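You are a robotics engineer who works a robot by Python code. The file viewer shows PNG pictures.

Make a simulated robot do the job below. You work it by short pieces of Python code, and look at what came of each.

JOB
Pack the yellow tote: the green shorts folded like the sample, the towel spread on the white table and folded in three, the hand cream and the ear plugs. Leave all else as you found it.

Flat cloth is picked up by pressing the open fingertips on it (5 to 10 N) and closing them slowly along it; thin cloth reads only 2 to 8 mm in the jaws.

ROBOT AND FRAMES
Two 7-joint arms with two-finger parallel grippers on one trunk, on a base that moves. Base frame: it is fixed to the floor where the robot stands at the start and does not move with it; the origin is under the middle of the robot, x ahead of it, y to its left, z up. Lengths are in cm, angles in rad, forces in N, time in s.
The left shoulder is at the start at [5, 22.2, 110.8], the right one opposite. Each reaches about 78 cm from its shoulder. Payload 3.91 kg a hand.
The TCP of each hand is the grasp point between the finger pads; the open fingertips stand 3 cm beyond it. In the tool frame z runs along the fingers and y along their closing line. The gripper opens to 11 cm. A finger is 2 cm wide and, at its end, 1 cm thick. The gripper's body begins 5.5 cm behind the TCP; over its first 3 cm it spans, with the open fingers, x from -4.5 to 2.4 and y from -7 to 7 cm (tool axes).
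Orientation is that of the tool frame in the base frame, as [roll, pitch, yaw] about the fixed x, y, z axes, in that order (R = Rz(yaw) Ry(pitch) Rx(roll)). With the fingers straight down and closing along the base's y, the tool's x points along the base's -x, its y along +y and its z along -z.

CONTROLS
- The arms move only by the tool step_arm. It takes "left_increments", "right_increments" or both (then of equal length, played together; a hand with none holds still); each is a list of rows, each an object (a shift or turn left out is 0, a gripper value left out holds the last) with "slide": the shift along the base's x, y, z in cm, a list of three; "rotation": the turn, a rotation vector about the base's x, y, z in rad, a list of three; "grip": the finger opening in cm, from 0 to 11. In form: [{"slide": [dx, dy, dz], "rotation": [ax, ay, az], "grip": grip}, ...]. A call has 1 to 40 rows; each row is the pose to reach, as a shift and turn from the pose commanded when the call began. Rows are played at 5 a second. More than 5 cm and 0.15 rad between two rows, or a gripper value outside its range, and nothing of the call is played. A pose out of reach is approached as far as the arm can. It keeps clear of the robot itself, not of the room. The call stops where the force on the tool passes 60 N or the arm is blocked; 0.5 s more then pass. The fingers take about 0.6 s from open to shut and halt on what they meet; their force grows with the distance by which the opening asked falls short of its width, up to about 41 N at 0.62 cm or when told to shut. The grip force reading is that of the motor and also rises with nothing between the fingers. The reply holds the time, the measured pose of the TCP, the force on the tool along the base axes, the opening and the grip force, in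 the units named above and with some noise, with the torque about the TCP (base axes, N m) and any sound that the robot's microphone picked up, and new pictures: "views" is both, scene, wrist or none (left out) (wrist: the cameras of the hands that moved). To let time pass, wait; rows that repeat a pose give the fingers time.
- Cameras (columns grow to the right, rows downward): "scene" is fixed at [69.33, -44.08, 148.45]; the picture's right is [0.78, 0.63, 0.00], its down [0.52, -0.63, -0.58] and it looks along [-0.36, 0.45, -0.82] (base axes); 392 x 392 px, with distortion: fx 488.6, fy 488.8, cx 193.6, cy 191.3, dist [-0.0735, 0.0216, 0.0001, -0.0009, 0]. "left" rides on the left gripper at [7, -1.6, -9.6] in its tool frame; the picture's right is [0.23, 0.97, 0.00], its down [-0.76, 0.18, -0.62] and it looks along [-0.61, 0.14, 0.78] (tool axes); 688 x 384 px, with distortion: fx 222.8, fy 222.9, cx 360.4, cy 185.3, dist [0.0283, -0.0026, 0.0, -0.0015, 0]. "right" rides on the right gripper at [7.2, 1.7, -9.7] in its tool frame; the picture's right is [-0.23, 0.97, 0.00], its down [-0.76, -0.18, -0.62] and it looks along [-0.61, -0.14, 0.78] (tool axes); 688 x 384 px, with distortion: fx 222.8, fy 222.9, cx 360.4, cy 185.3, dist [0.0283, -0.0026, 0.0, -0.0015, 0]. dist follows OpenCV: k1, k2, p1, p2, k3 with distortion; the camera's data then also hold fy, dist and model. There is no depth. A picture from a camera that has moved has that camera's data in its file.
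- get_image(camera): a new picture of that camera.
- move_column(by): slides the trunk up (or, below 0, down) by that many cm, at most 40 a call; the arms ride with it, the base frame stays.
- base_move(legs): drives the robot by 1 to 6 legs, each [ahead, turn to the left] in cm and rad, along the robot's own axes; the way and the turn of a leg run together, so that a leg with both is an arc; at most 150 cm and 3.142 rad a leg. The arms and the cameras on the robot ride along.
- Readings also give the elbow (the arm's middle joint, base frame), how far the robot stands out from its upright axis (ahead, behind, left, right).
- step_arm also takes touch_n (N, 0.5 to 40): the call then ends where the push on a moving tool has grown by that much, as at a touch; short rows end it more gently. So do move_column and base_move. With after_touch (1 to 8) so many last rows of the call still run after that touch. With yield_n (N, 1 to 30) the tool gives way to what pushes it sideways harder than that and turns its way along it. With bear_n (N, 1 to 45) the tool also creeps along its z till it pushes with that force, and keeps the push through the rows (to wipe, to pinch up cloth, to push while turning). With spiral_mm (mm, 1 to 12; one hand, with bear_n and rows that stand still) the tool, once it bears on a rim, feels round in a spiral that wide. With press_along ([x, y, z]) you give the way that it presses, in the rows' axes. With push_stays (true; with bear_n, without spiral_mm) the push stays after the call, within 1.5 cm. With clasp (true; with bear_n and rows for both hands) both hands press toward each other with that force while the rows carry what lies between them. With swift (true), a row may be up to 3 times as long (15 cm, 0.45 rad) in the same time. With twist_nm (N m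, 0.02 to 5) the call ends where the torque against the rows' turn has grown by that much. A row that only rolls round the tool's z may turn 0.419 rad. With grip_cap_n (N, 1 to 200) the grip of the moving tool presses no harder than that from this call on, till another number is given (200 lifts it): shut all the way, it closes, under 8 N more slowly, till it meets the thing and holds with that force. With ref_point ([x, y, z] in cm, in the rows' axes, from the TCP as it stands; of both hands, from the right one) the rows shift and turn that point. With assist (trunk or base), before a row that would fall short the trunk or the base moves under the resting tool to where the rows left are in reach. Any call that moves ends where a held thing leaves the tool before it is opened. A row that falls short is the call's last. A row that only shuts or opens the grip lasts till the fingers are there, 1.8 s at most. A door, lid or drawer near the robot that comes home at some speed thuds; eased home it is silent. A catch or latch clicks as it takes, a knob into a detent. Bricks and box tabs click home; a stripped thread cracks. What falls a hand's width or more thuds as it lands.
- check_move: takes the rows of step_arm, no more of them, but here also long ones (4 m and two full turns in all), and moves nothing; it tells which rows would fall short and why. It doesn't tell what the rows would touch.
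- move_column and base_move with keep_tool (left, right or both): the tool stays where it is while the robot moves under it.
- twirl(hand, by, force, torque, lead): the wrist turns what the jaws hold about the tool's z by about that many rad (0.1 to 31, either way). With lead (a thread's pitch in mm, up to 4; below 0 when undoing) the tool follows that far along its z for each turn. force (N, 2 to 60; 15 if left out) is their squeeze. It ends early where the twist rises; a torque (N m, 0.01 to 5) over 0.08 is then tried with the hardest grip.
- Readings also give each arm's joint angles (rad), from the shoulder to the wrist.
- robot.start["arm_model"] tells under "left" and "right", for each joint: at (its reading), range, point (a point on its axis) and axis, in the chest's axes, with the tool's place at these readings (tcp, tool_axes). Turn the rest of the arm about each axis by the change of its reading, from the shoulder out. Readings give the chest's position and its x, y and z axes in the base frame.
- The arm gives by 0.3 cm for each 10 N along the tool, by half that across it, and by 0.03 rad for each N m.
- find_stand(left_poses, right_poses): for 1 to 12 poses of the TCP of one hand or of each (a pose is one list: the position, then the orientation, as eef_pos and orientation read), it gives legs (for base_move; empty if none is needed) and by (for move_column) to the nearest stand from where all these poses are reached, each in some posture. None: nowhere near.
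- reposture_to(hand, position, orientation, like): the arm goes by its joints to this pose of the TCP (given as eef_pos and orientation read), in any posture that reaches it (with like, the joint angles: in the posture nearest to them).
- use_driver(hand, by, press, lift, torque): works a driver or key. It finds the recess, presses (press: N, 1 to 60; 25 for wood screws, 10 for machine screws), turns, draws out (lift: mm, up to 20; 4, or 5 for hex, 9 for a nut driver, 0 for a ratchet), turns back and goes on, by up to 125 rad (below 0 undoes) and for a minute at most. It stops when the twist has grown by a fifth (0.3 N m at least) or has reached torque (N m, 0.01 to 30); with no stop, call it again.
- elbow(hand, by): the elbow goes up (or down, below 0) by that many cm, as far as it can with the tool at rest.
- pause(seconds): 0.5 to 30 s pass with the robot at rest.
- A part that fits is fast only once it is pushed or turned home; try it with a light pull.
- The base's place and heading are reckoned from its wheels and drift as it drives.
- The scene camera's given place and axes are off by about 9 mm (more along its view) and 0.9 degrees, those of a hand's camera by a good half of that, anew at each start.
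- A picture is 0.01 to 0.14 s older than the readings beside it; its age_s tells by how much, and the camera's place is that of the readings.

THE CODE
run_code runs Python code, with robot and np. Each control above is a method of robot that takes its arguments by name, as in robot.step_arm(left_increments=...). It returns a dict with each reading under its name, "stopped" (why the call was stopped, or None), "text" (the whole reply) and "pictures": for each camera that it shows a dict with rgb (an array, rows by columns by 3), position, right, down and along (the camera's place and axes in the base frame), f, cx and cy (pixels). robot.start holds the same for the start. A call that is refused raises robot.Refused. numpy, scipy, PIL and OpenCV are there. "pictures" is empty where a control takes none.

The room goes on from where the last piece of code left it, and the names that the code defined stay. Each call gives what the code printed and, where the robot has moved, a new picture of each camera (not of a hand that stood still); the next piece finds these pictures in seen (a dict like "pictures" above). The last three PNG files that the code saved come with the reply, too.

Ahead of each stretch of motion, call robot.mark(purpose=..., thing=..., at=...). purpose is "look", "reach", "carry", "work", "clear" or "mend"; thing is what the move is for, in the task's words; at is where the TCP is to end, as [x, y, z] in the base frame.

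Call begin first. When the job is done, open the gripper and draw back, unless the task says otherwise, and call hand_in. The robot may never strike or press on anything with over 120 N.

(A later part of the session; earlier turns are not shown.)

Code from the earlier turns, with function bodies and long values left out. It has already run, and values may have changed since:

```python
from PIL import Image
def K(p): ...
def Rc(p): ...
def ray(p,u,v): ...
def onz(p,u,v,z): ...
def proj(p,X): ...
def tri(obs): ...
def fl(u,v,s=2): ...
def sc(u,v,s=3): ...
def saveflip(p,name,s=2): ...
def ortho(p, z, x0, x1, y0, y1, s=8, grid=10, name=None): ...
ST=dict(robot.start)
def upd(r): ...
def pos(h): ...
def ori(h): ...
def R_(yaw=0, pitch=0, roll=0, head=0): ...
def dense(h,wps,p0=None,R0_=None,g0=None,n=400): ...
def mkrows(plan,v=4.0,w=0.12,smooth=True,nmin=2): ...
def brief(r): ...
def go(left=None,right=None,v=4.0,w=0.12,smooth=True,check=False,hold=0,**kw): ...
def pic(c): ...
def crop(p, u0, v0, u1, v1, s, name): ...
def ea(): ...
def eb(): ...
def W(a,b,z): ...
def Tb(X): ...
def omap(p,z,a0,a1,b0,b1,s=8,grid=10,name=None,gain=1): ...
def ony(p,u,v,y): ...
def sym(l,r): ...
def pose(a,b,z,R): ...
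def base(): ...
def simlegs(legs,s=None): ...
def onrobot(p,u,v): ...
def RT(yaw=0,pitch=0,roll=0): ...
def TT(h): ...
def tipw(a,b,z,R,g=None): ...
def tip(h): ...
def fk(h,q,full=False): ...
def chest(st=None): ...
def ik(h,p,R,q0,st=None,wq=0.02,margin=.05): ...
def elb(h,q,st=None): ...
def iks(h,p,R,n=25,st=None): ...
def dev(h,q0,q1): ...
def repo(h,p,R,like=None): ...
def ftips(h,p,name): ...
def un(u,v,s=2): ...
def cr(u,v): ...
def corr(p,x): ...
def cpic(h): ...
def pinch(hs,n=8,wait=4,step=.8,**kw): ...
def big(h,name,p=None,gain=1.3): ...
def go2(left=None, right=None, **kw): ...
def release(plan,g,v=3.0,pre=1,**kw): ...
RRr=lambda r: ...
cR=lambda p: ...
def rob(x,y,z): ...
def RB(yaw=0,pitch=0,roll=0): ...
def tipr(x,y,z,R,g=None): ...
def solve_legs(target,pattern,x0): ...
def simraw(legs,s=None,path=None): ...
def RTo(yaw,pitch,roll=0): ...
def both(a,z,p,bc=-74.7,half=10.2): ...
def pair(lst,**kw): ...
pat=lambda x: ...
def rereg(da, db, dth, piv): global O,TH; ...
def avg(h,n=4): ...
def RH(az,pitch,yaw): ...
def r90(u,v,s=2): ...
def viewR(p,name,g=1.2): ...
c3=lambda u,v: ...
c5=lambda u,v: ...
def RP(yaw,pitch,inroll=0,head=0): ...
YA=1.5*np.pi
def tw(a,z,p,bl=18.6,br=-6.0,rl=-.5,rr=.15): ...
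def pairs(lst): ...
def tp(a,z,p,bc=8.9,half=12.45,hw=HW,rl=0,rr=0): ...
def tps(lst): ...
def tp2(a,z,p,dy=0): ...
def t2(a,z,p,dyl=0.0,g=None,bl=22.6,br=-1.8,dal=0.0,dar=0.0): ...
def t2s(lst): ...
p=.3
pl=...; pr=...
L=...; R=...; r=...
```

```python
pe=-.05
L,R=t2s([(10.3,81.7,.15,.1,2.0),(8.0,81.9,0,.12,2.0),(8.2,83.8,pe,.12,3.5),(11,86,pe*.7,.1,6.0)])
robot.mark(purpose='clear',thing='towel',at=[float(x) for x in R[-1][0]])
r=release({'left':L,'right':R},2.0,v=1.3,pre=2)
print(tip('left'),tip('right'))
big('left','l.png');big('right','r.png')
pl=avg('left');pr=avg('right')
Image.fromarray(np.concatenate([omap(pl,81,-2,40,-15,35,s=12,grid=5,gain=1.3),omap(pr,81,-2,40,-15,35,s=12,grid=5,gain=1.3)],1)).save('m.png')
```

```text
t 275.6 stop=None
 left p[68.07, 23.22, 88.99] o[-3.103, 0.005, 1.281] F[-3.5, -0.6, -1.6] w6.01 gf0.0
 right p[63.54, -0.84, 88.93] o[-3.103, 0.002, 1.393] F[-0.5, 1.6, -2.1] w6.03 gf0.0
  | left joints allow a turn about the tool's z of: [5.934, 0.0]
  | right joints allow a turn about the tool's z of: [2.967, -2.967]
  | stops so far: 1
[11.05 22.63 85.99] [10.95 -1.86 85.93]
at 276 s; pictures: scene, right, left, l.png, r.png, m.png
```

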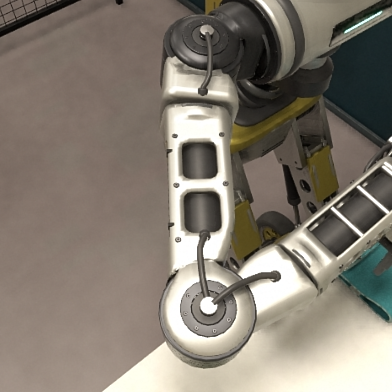

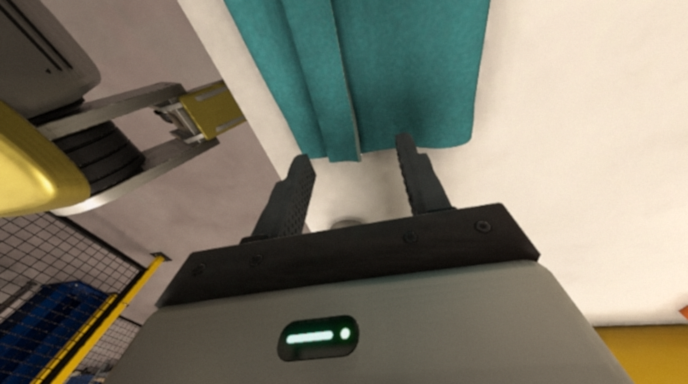

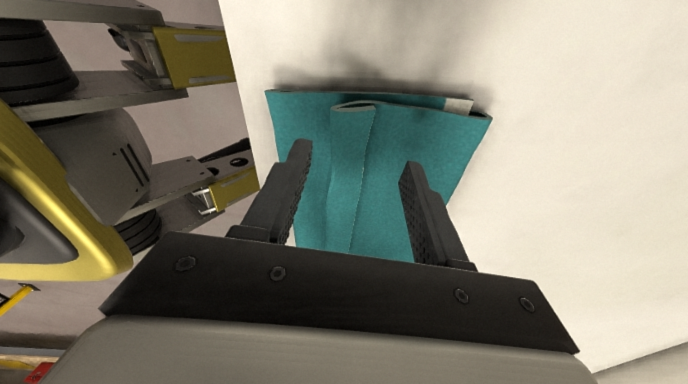

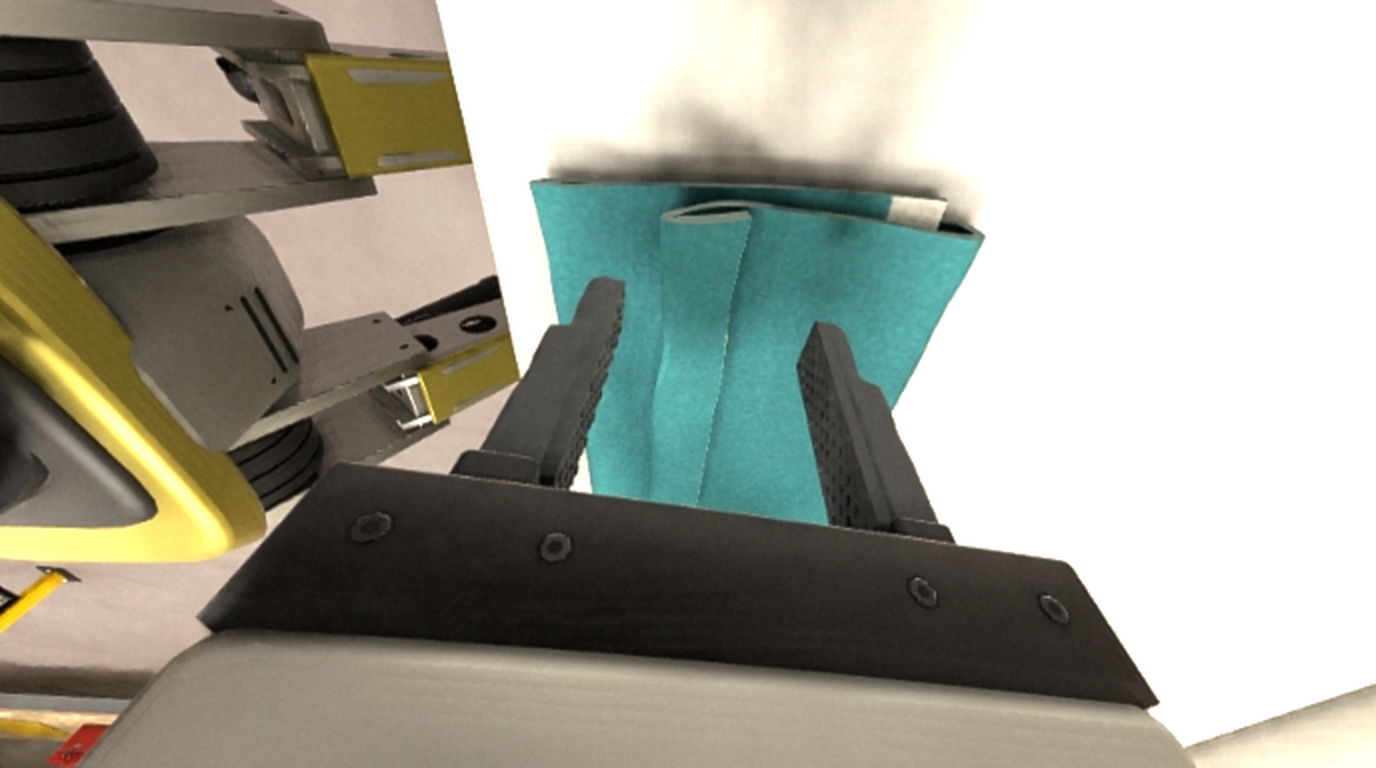

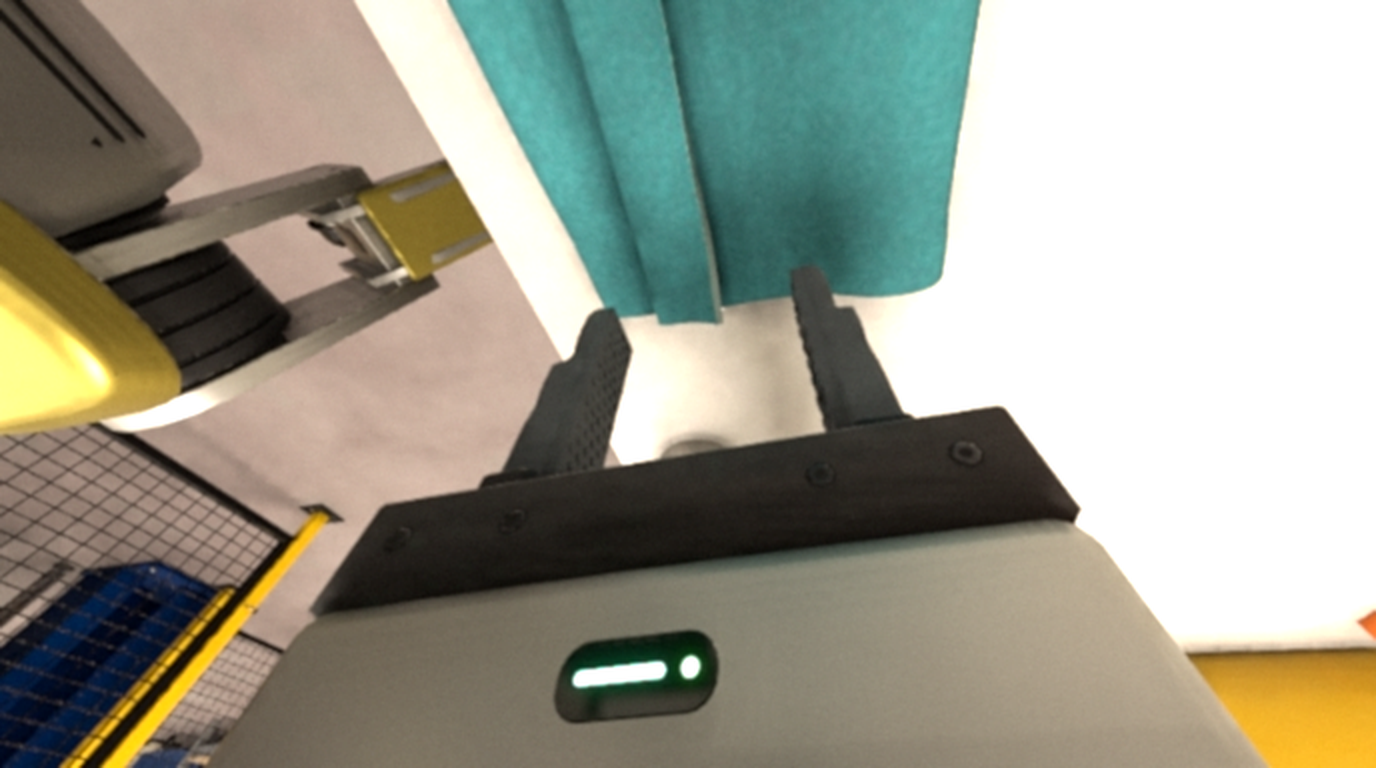

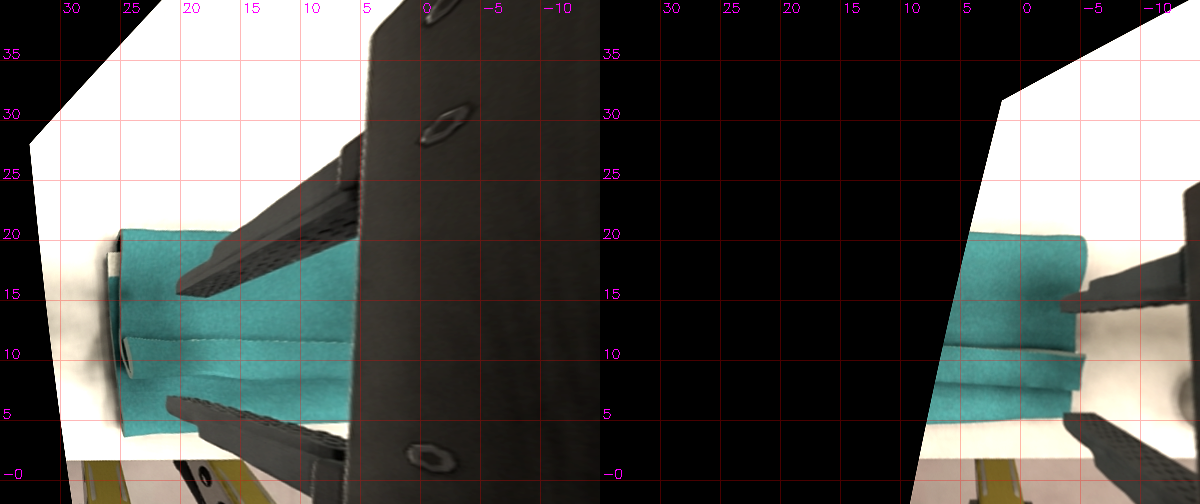

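```python
def t3(al,ar,z,p,dyl,g=None,bl=19.2,br=1.2):
    return tipw(al,bl,z,RP(YA-dyl,p,0,0),g),tipw(ar,br,z,RP(-np.pi/2,p,0,0),g)
def t3s(lst):
    ws=[t3(*x) for x in lst];return [w[0] for w in ws],[w[1] for w in ws]
for dy in (.1,.14,.18):
    L,R=t3s([(13.3,12.7,84,-.02,dy,1.0),(13.5,12.9,81.7,-.02,dy,0.2),(9.8,9.2,81.1,-.02,dy,7.5)])
    go(L,R,v=2,check=True)
print(np.round(RP(YA-.1,-.02).apply([0,1,0]),3),np.round(RP(-np.pi/2,-.02).apply([0,1,0]),3),ea())
```

```text
7 rows; every row is in reach
7 rows; every row is in reach
7 rows; every row is in reach
[ 0.96  -0.278 -0.02 ] [ 0.983 -0.181 -0.02 ] [ 0.98348367 -0.1809969 ]
at 276 s; pictures: scene
```

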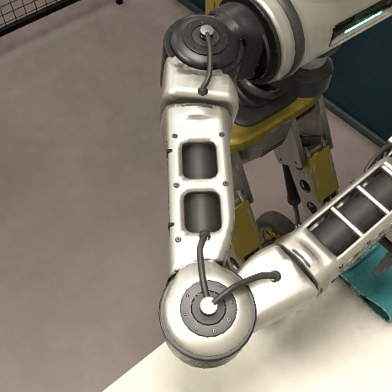

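```python
L,R=t3s([(13.3,12.7,84,-.02,.1,1.0),(13.5,12.9,81.75,-.02,.1,0.2)])
robot.mark(purpose='mend',thing='towel',at=[float(x) for x in R[-1][0]])
r=go(L,R,v=1.8,hold=1)
print(tip('left'),tip('right'))
big('left','l.png');big('right','r.png')
```

```text
t 277.0 stop=None
 left p[69.75, 19.42, 84.69] o[-3.124, 0.0, 1.293] F[-1.5, 0.3, 1.2] w0.0 gf31.6
 right p[66.02, 1.8, 84.71] o[-3.117, 0.003, 1.389] F[-0.3, 0.5, -1.3] w0.0 gf31.4
  | left joints allow a turn about the tool's z of: [6.109, 0.0]
  | right joints allow a turn about the tool's z of: [3.142, -2.967]
  | stops so far: 1
[13.46 19.2  81.69] [12.96  1.18 81.71]
at 277 s; pictures: scene, right, left, l.png, r.png
```

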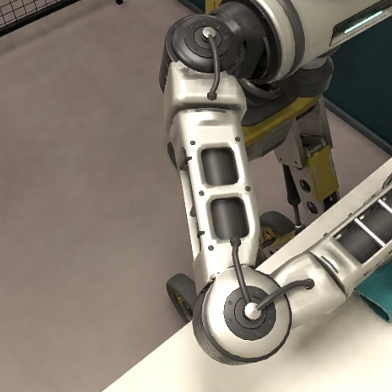

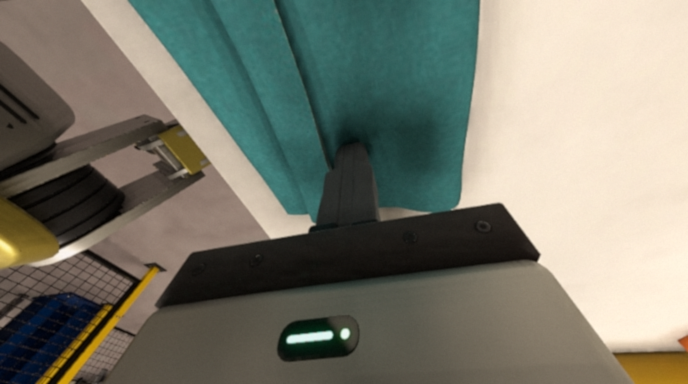

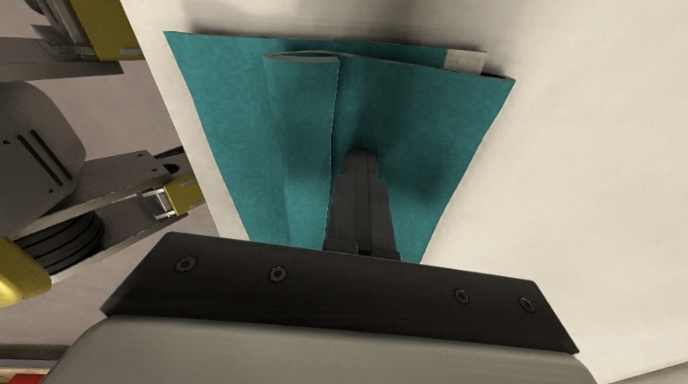

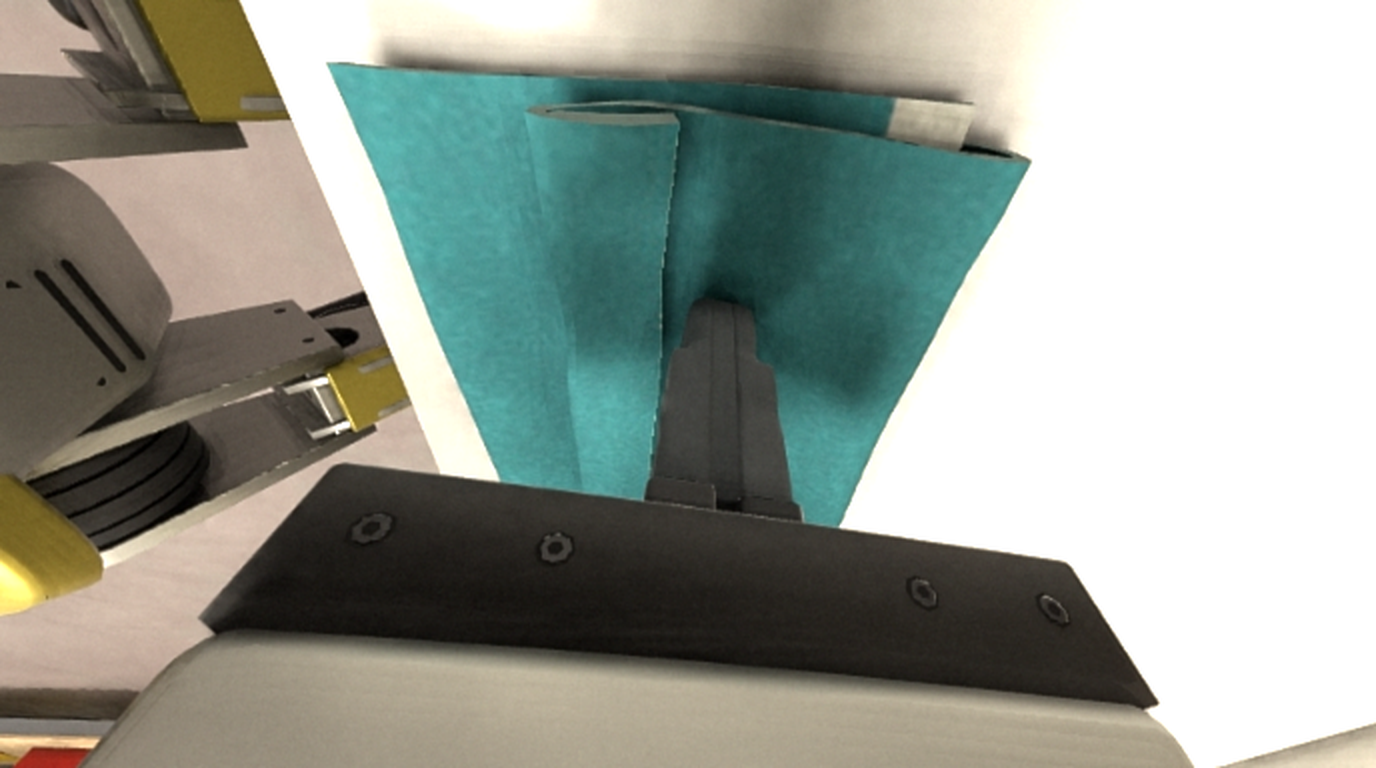

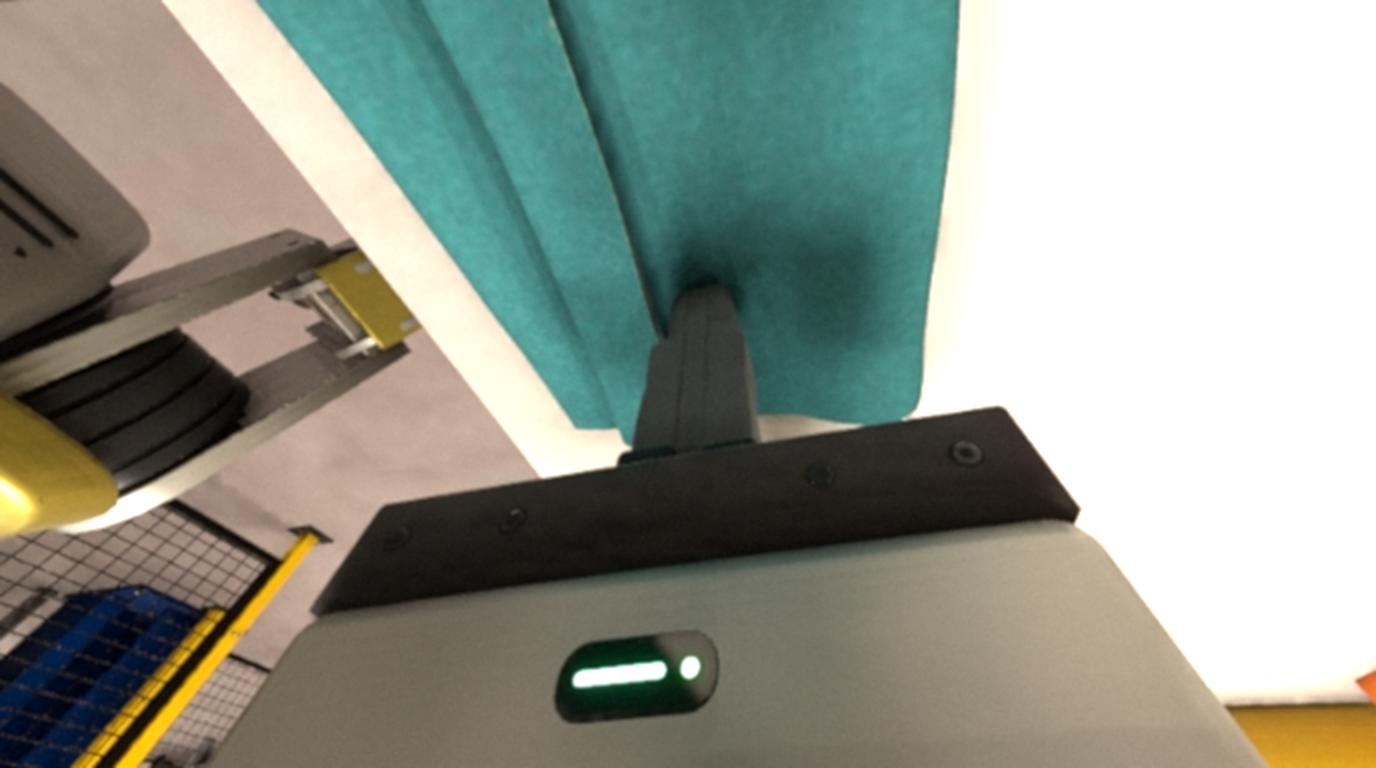

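```python
def spread(g1,wait=3,n=4,step=.5,hs=('left','right'),keep=1.0,**kw):
    rows={};N=int(np.ceil((g1-min(ST[h+'_gripper_width'] for h in hs))/step))
    for h in hs:
        g0=ST[h+'_gripper_width'];u=ori(h).apply([0,1,0]);u[2]=0;u/=np.linalg.norm(u)
        if u[:2]@ea()<0:u=-u
        rows[h+'_increments']=[{'slide':[0,0,0]} for _ in range(wait)]+[{'slide':[float(x) for x in -u*(g-g0)/2*keep],'grip':float(g)} for g in np.linspace(g0,g1,N+1)[1:]]
    r=upd(robot.step_arm(**rows,bear_n=n,press_along=[0,0,-1],**kw));brief(r);print([tip(h) for h in hs]);return r
robot.mark(purpose='mend',thing='towel',at=[float(x) for x in W(11,1.2,84.1)])
r=spread(3.8,wait=3,n=4,push_stays=True)
big('left','l.png');big('right','r.png')
```

```text
t 279.7 stop=None
 left p[67.96, 19.94, 84.21] o[-3.128, 0.0, 1.293] F[1.3, -2.7, 1.4] w3.74 gf0.1
 right p[64.16, 2.17, 84.11] o[-3.126, 0.002, 1.389] F[2.7, 1.3, 2.7] w3.82 gf0.1
  | left joints allow a turn about the tool's z of: [6.109, 0.0]
  | right joints allow a turn about the tool's z of: [3.142, -3.142]
  | stops so far: 1
[array([11.61, 19.39, 81.21]), array([11.09,  1.21, 81.11])]
at 280 s; pictures: scene, right, left, l.png, r.png
```

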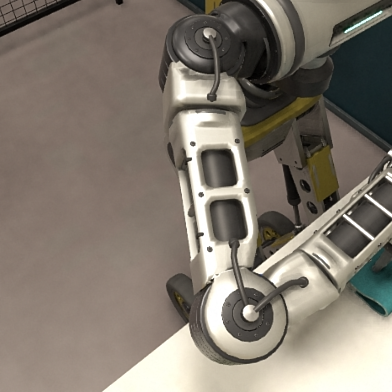

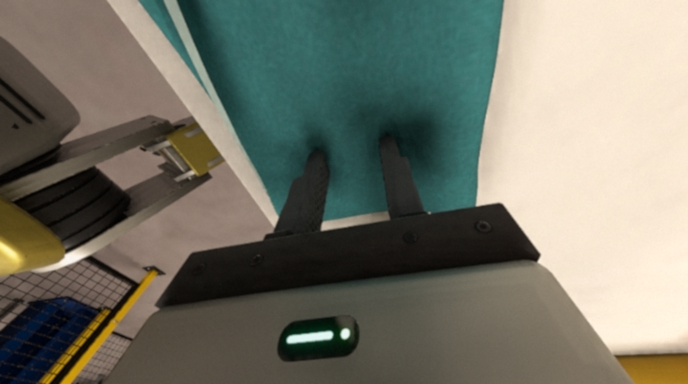

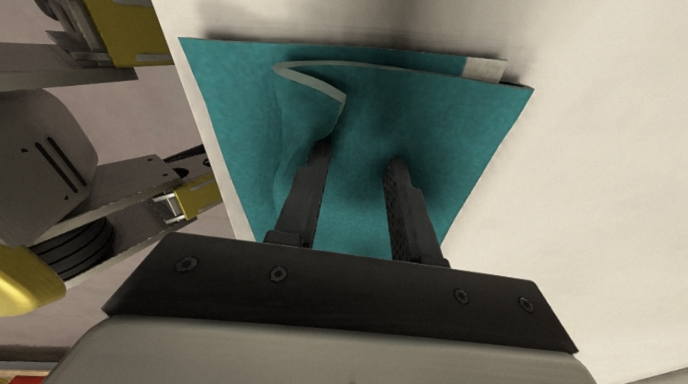

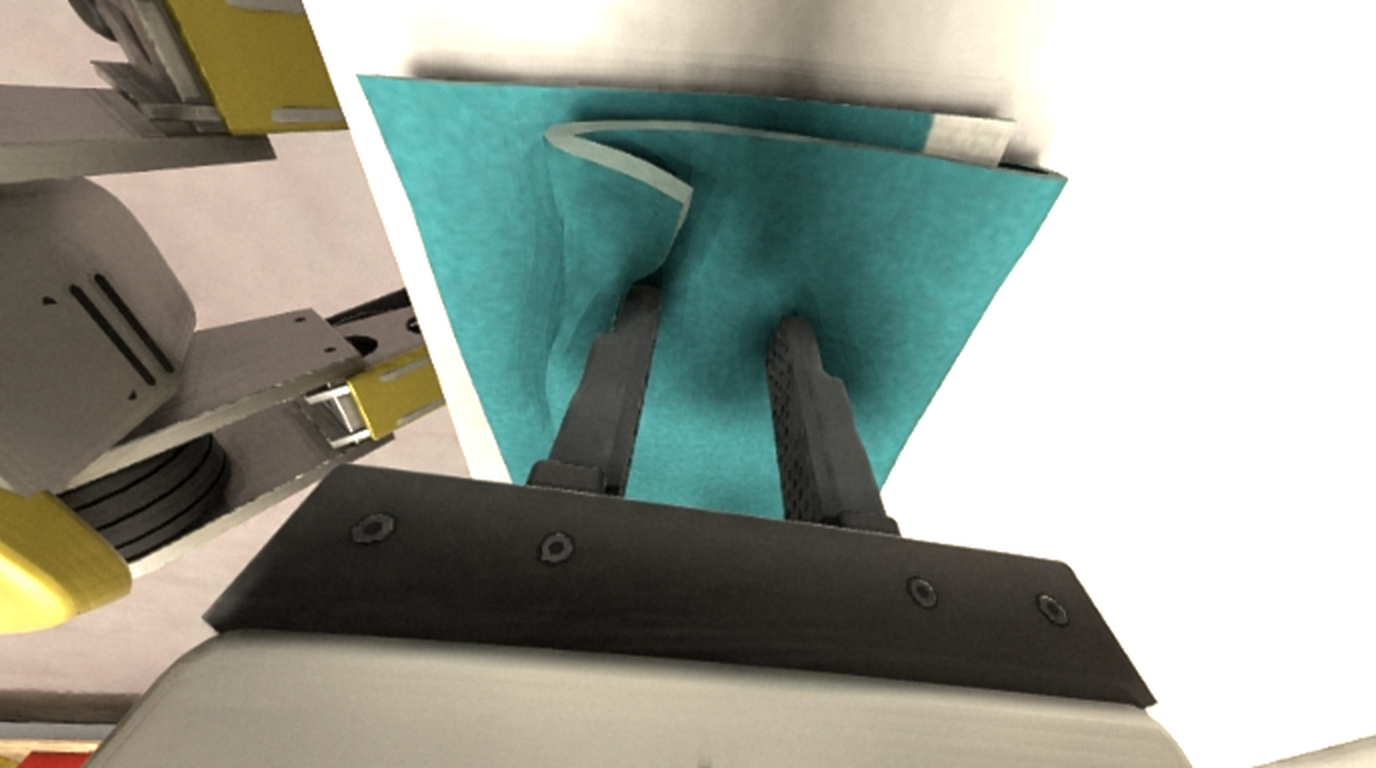

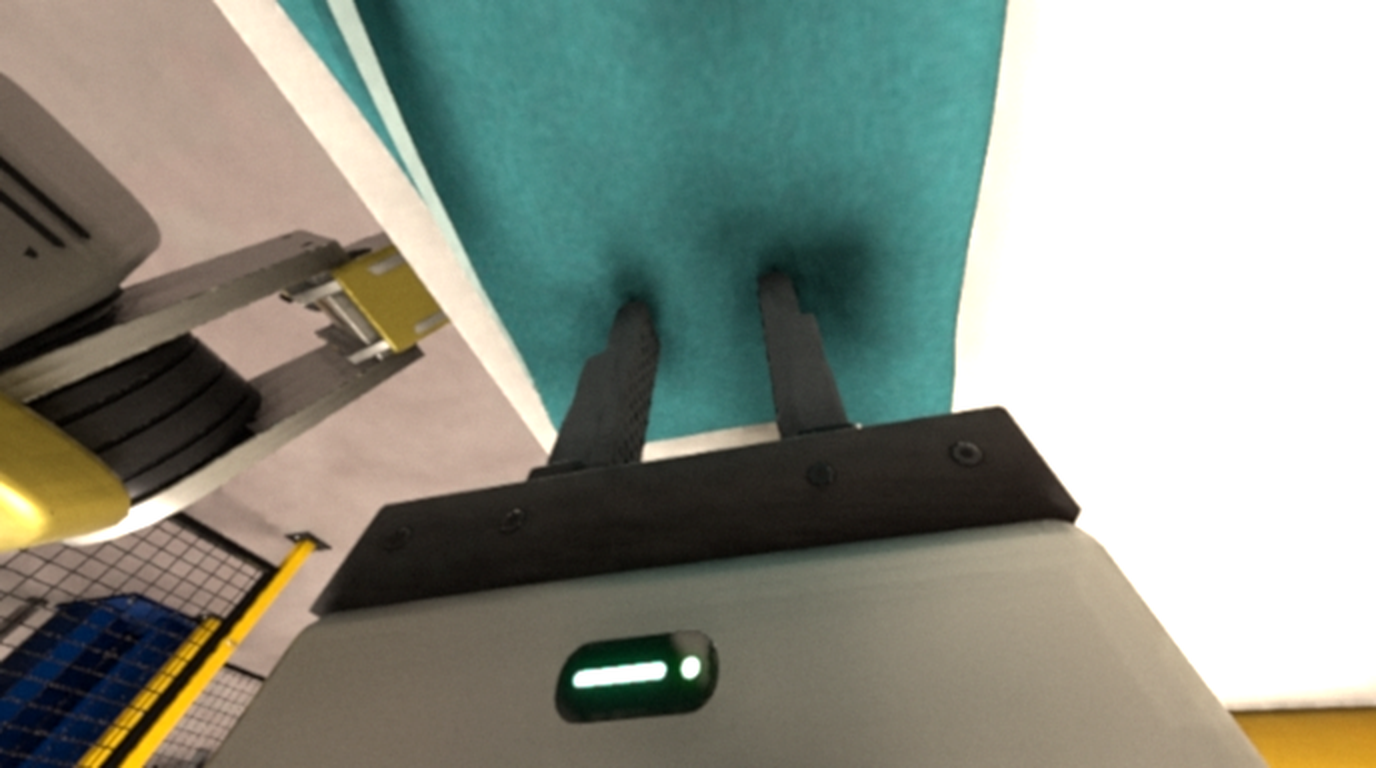

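```python
robot.mark(purpose='mend',thing='towel',at=[float(x) for x in W(9.5,1.2,84.1)])
r=spread(7.0,wait=0,n=4,push_stays=True)
big('left','l.png');big('right','r.png')
pl=avg('left');pr=avg('right')
Image.fromarray(np.concatenate([omap(pl,81.1,-2,30,-15,35,s=12,grid=5,gain=1.3),omap(pr,81.1,-2,30,-15,35,s=12,grid=5,gain=1.3)],1)).save('m.png')
```

```text
t 281.7 stop=None
 left p[66.43, 20.37, 84.16] o[-3.129, -0.002, 1.297] F[0.3, -1.1, 3.8] w6.96 gf0.0
 right p[62.59, 2.43, 84.07] o[-3.129, 0.0, 1.393] F[3.6, 0.4, 4.7] w6.93 gf0.1
  | left joints allow a turn about the tool's z of: [6.109, 0.0]
  | right joints allow a turn about the tool's z of: [2.967, -3.142]
  | stops so far: 1
[array([10.04, 19.54, 81.16]), array([ 9.51,  1.19, 81.07])]
at 282 s; pictures: scene, right, left, l.png, r.png, m.png
```

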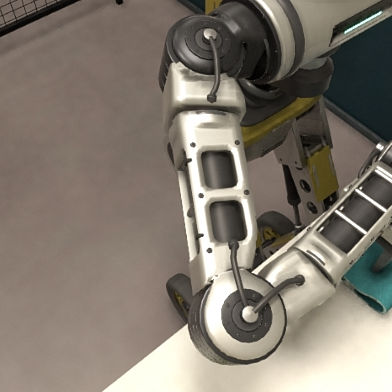

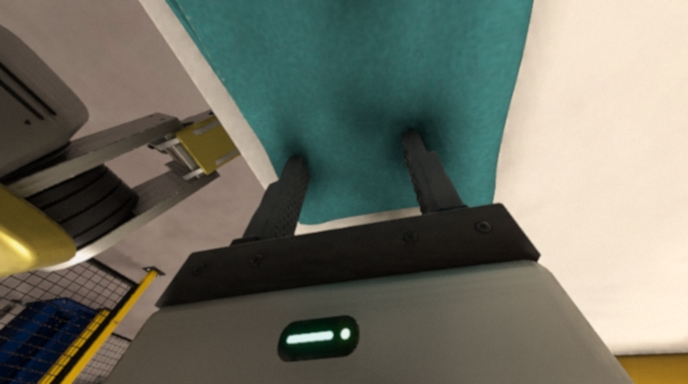

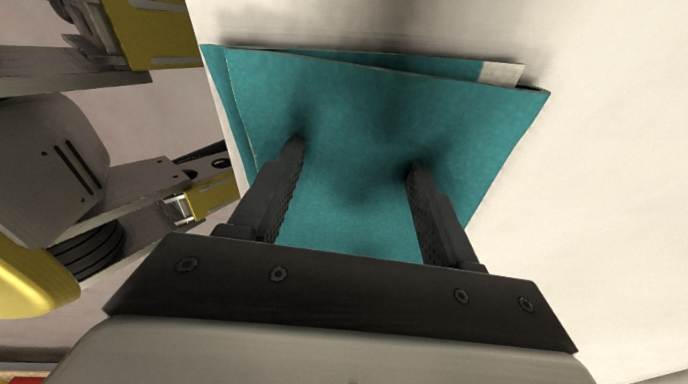

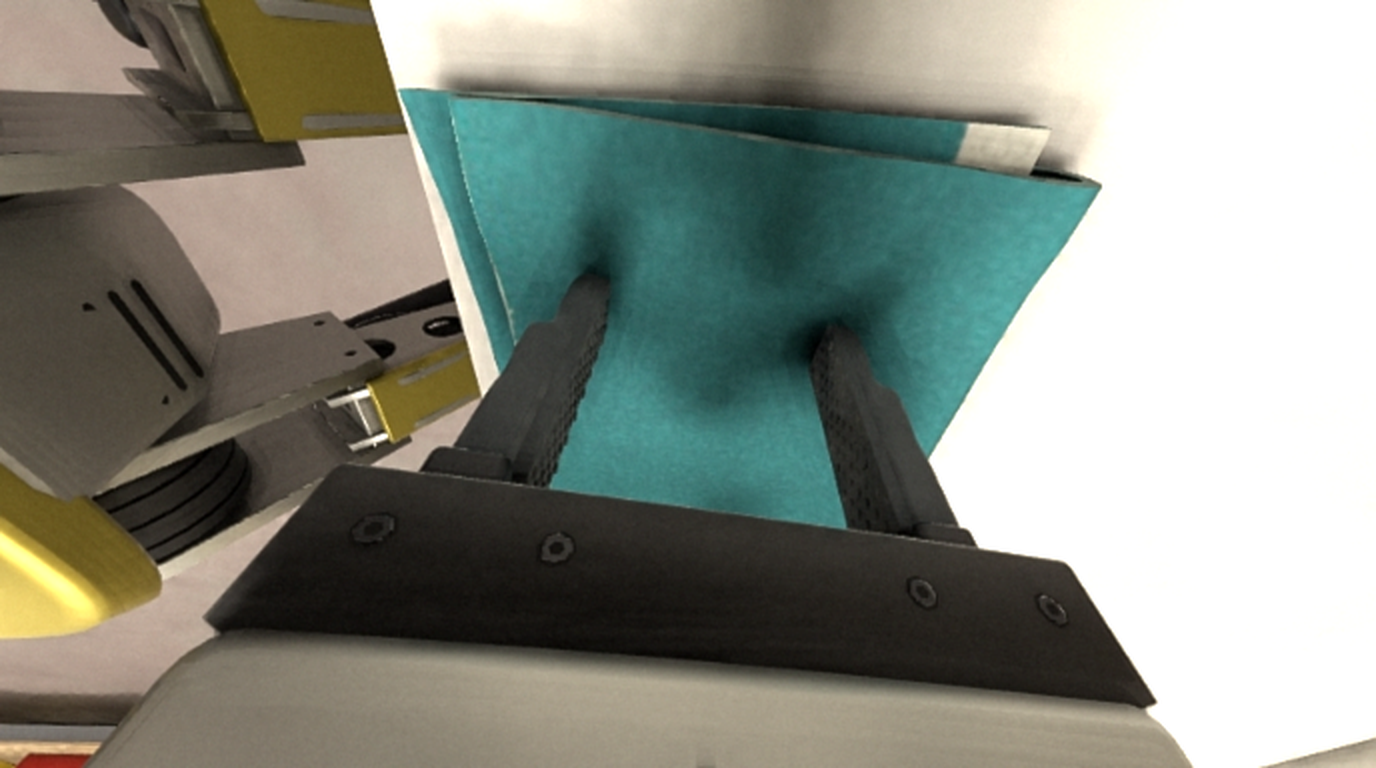

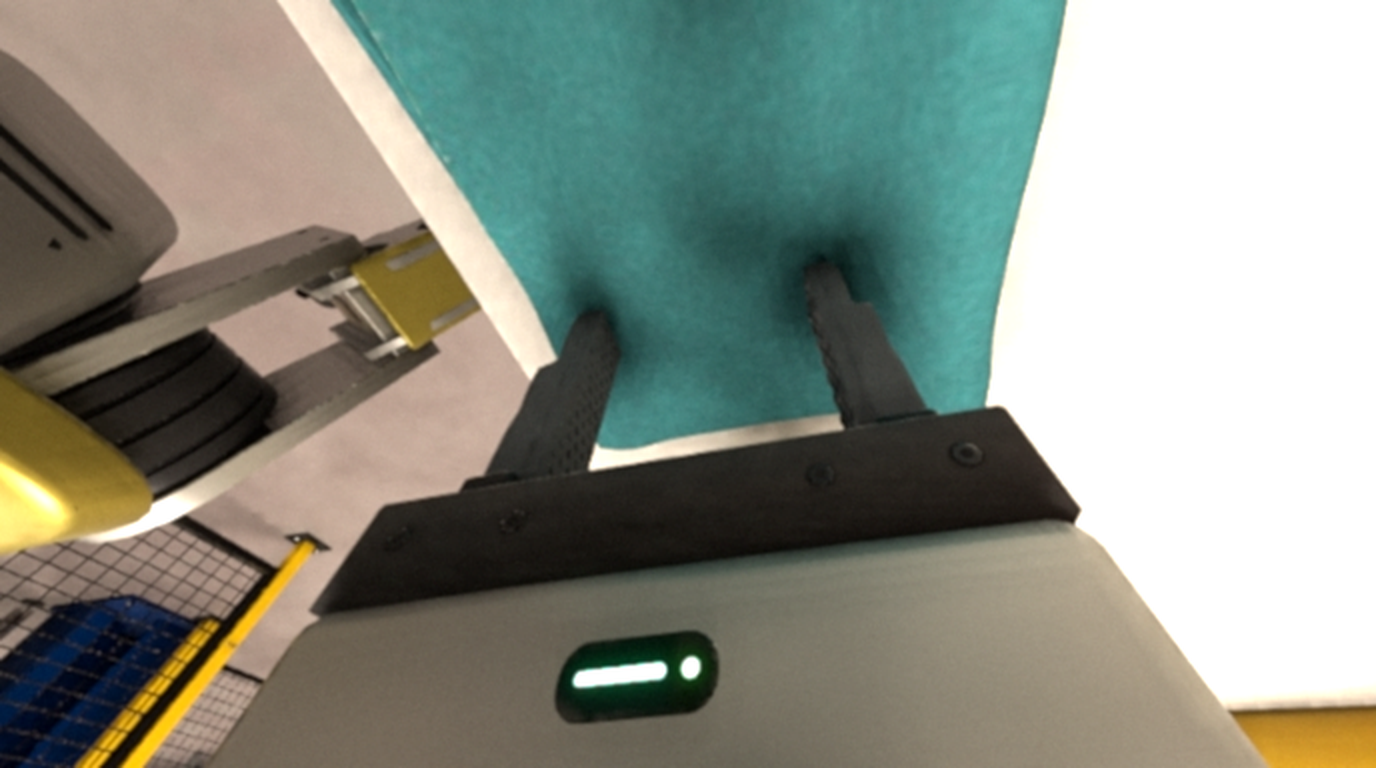

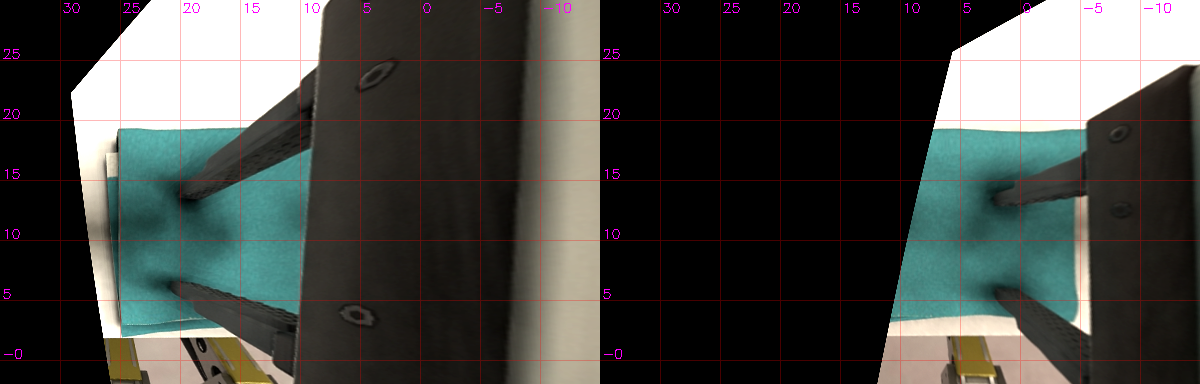

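```python
L,R=t3s([(9.7,9.3,82.3,-.015,.11,6.8),(7.9,8.2,82.3,0,.12,6.5),(7.6,8.0,81.6,0,.12,6.5)])
go(L,R,v=1.2,check=True)
for (a,z,p) in ((22,104,0),(24,104,0.2),(26,104,0.3),(28,104,0.1)):
    L2,R2=t3s([(7.6,8.0,81.6,0,.12),(11,11.4,86,0,.1),(17,17.4,95,p*.5,.06),(a,a+.4,z,p,.02)])
    print(a,z,p);go(L2,R2,check=True)
```

```text
5 rows; left hand would fall short: row 3, 4, 5 (row 3: joint 6, 7 at its end (1 is at the shoulder); short by 0.9 cm and 0.0 rad; another posture of the arm reaches the last pose; with assist the robot looks for a place from which the rows are in reach)
22 104 0
9 rows; left hand would fall short: row 1, 2, 3, 4, 5, 6, 7, 8 (row 1: joint 6, 7 at its end (1 is at the shoulder); short by 0.9 cm and 0.0 rad; another posture of the arm reaches the last pose; with assist the robot looks for a place from which the rows are in reach)
24 104 0.2
9 rows; left hand would fall short: row 1, 2, 3, 4, 5, 6, 7, 8 (row 1: joint 6, 7 at its end (1 is at the shoulder); short by 0.9 cm and 0.0 rad; another posture of the arm reaches the last pose; with assist the robot looks for a place from which the rows are in reach)
26 104 0.3
9 rows; left hand would fall short: row 1, 2, 3, 4, 5, 6, 7 (row 1: joint 6, 7 at its end (1 is at the shoulder); short by 1.0 cm and 0.0 rad; another posture of the arm reaches the last pose; with assist the robot looks for a place from which the rows are in reach)
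28 104 0.1
10 rows; left hand would fall short: row 1, 2, 3, 4, 5, 6, 7 (row 1: joint 6, 7 at its end (1 is at the shoulder); short by 0.9 cm and 0.0 rad; another posture of the arm reaches the last pose; with assist the robot looks for a place from which the rows are in reach)
at 282 s; pictures: scene
```

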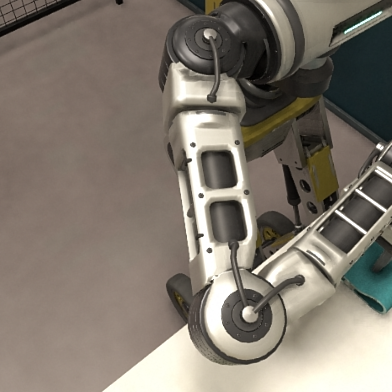

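```python
print(ST['left_joint angles'],[ (j['range']) for j in robot.start['arm_model']['left']['joints']] if 'joints' in robot.start['arm_model']['left'] else robot.start['arm_model']['left'])
for dy in (.12,.17,.22):
  for bl in (19.5,20.5,21.5):
    L,R=t3s([(9.7,9.3,82.1,-.015,(.1+dy)/2,6.8,(19.5+bl)/2),(7.9,8.2,82.1,0,dy,6.5,bl),(7.6,8.0,81.6,0,dy,6.5,bl)])
    print(dy,bl,end=' ');go(L,R,v=1.2,check=True)
```

```text
[0.831, 0.595, -1.152, 2.328, -2.044, 1.93, 3.03] {'at': [1.88897, 0.39218, -1.64515, 1.41895, -1.28666, 1.66103, -2.11464], 'range': [[-1.15192, 2.96706], [-0.40143, 2.56563], [-2.56563, 2.56563], [0.03491, 2.51327], [-2.86234, 2.86234], [-2.00713, 2.00713], [-3.00197, 3.00197]], 'point': [[5.0, 15.78, 0.0], [5.0, 22.22, 0.0], [12.84, 25.64, 2.58], [31.89, 31.76, 8.7], [38.24, 24.93, 10.1], [48.3, 8.22, 11.9], [48.3, 8.21, 6.4]], 'axis': [[0.0, -1.0, 0.0], [-0.3128, 0.0, 0.9498], [-0.8777, -0.3823, -0.289], [0.285, 0.0686, -0.9561], [-0.5137, 0.853, -0.0919], [0.8567, 0.5158, -0.0008], [-0.0002, 0.002, 1.0]], 'slides': [False, False, False, False, False, False, False], 'tcp': [48.31, 8.19, -7.1], 'tool_axes': [[-1.0, 0.0019, -0.0002], [0.0019, 1.0, -0.002], [0.0002, -0.002, -1.0]]}
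0.12 19.5 4 rows; left hand would fall short: row 3, 4 (row 3: joint 6, 7 at its end (1 is at the shoulder); short by 1.2 cm and 0.017 rad; another posture of the arm reaches the last pose; with assist the robot looks for a place from which the rows are in reach)
0.12 20.5 4 rows; every row is in reach
0.12 21.5 5 rows; every row is in reach
0.17 19.5 4 rows; every row is in reach
0.17 20.5 4 rows; every row is in reach
0.17 21.5 5 rows; every row is in reach
0.22 19.5 4 rows; every row is in reach
0.22 20.5 4 rows; every row is in reach
0.22 21.5 5 rows; every row is in reach
at 282 s; pictures: scene
```

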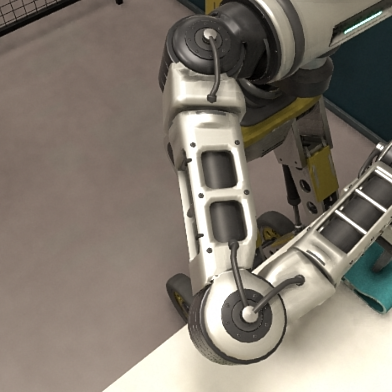

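```python
L,R=t3s([(9.8,9.3,82.2,-.015,.11,7.0,19.7,1.1),(7.9,8.2,82.2,0,.14,6.5,20.4,.5),(7.6,8.0,81.7,0,.14,6.5,20.4,.5)])
r=go(L,R,v=1.2,check=True)
if 'every row' in r['text']:
    robot.mark(purpose='reach',thing='towel',at=[float(x) for x in R[-1][0]])
    r=go(L,R,v=1.2)
    print(tip('left'),tip('right'))
    big('left','l.png');big('right','r.png')
    pl=avg('left');pr=avg('right')
    Image.fromarray(np.concatenate([omap(pl,81.1,-2,30,-15,35,s=12,grid=5,gain=1.3),omap(pr,81.1,-2,30,-15,35,s=12,grid=5,gain=1.3)],1)).save('m.png')
```

```text
5 rows; every row is in reach
t 283.2 stop=None
 left p[64.05, 21.67, 84.57] o[-3.138, -0.002, 1.241] F[-0.4, -0.9, 2.9] w6.47 gf0.0
 right p[60.92, 2.02, 84.57] o[-3.129, 0.003, 1.382] F[0.1, 1.4, -0.3] w6.27 gf0.3
  | left joints allow a turn about the tool's z of: [6.283, 0.0]
  | right joints allow a turn about the tool's z of: [2.967, -3.142]
  | stops so far: 1
[ 7.49 20.39 81.57] [ 7.94  0.48 81.57]
at 283 s; pictures: scene, right, left, l.png, r.png, m.png
```

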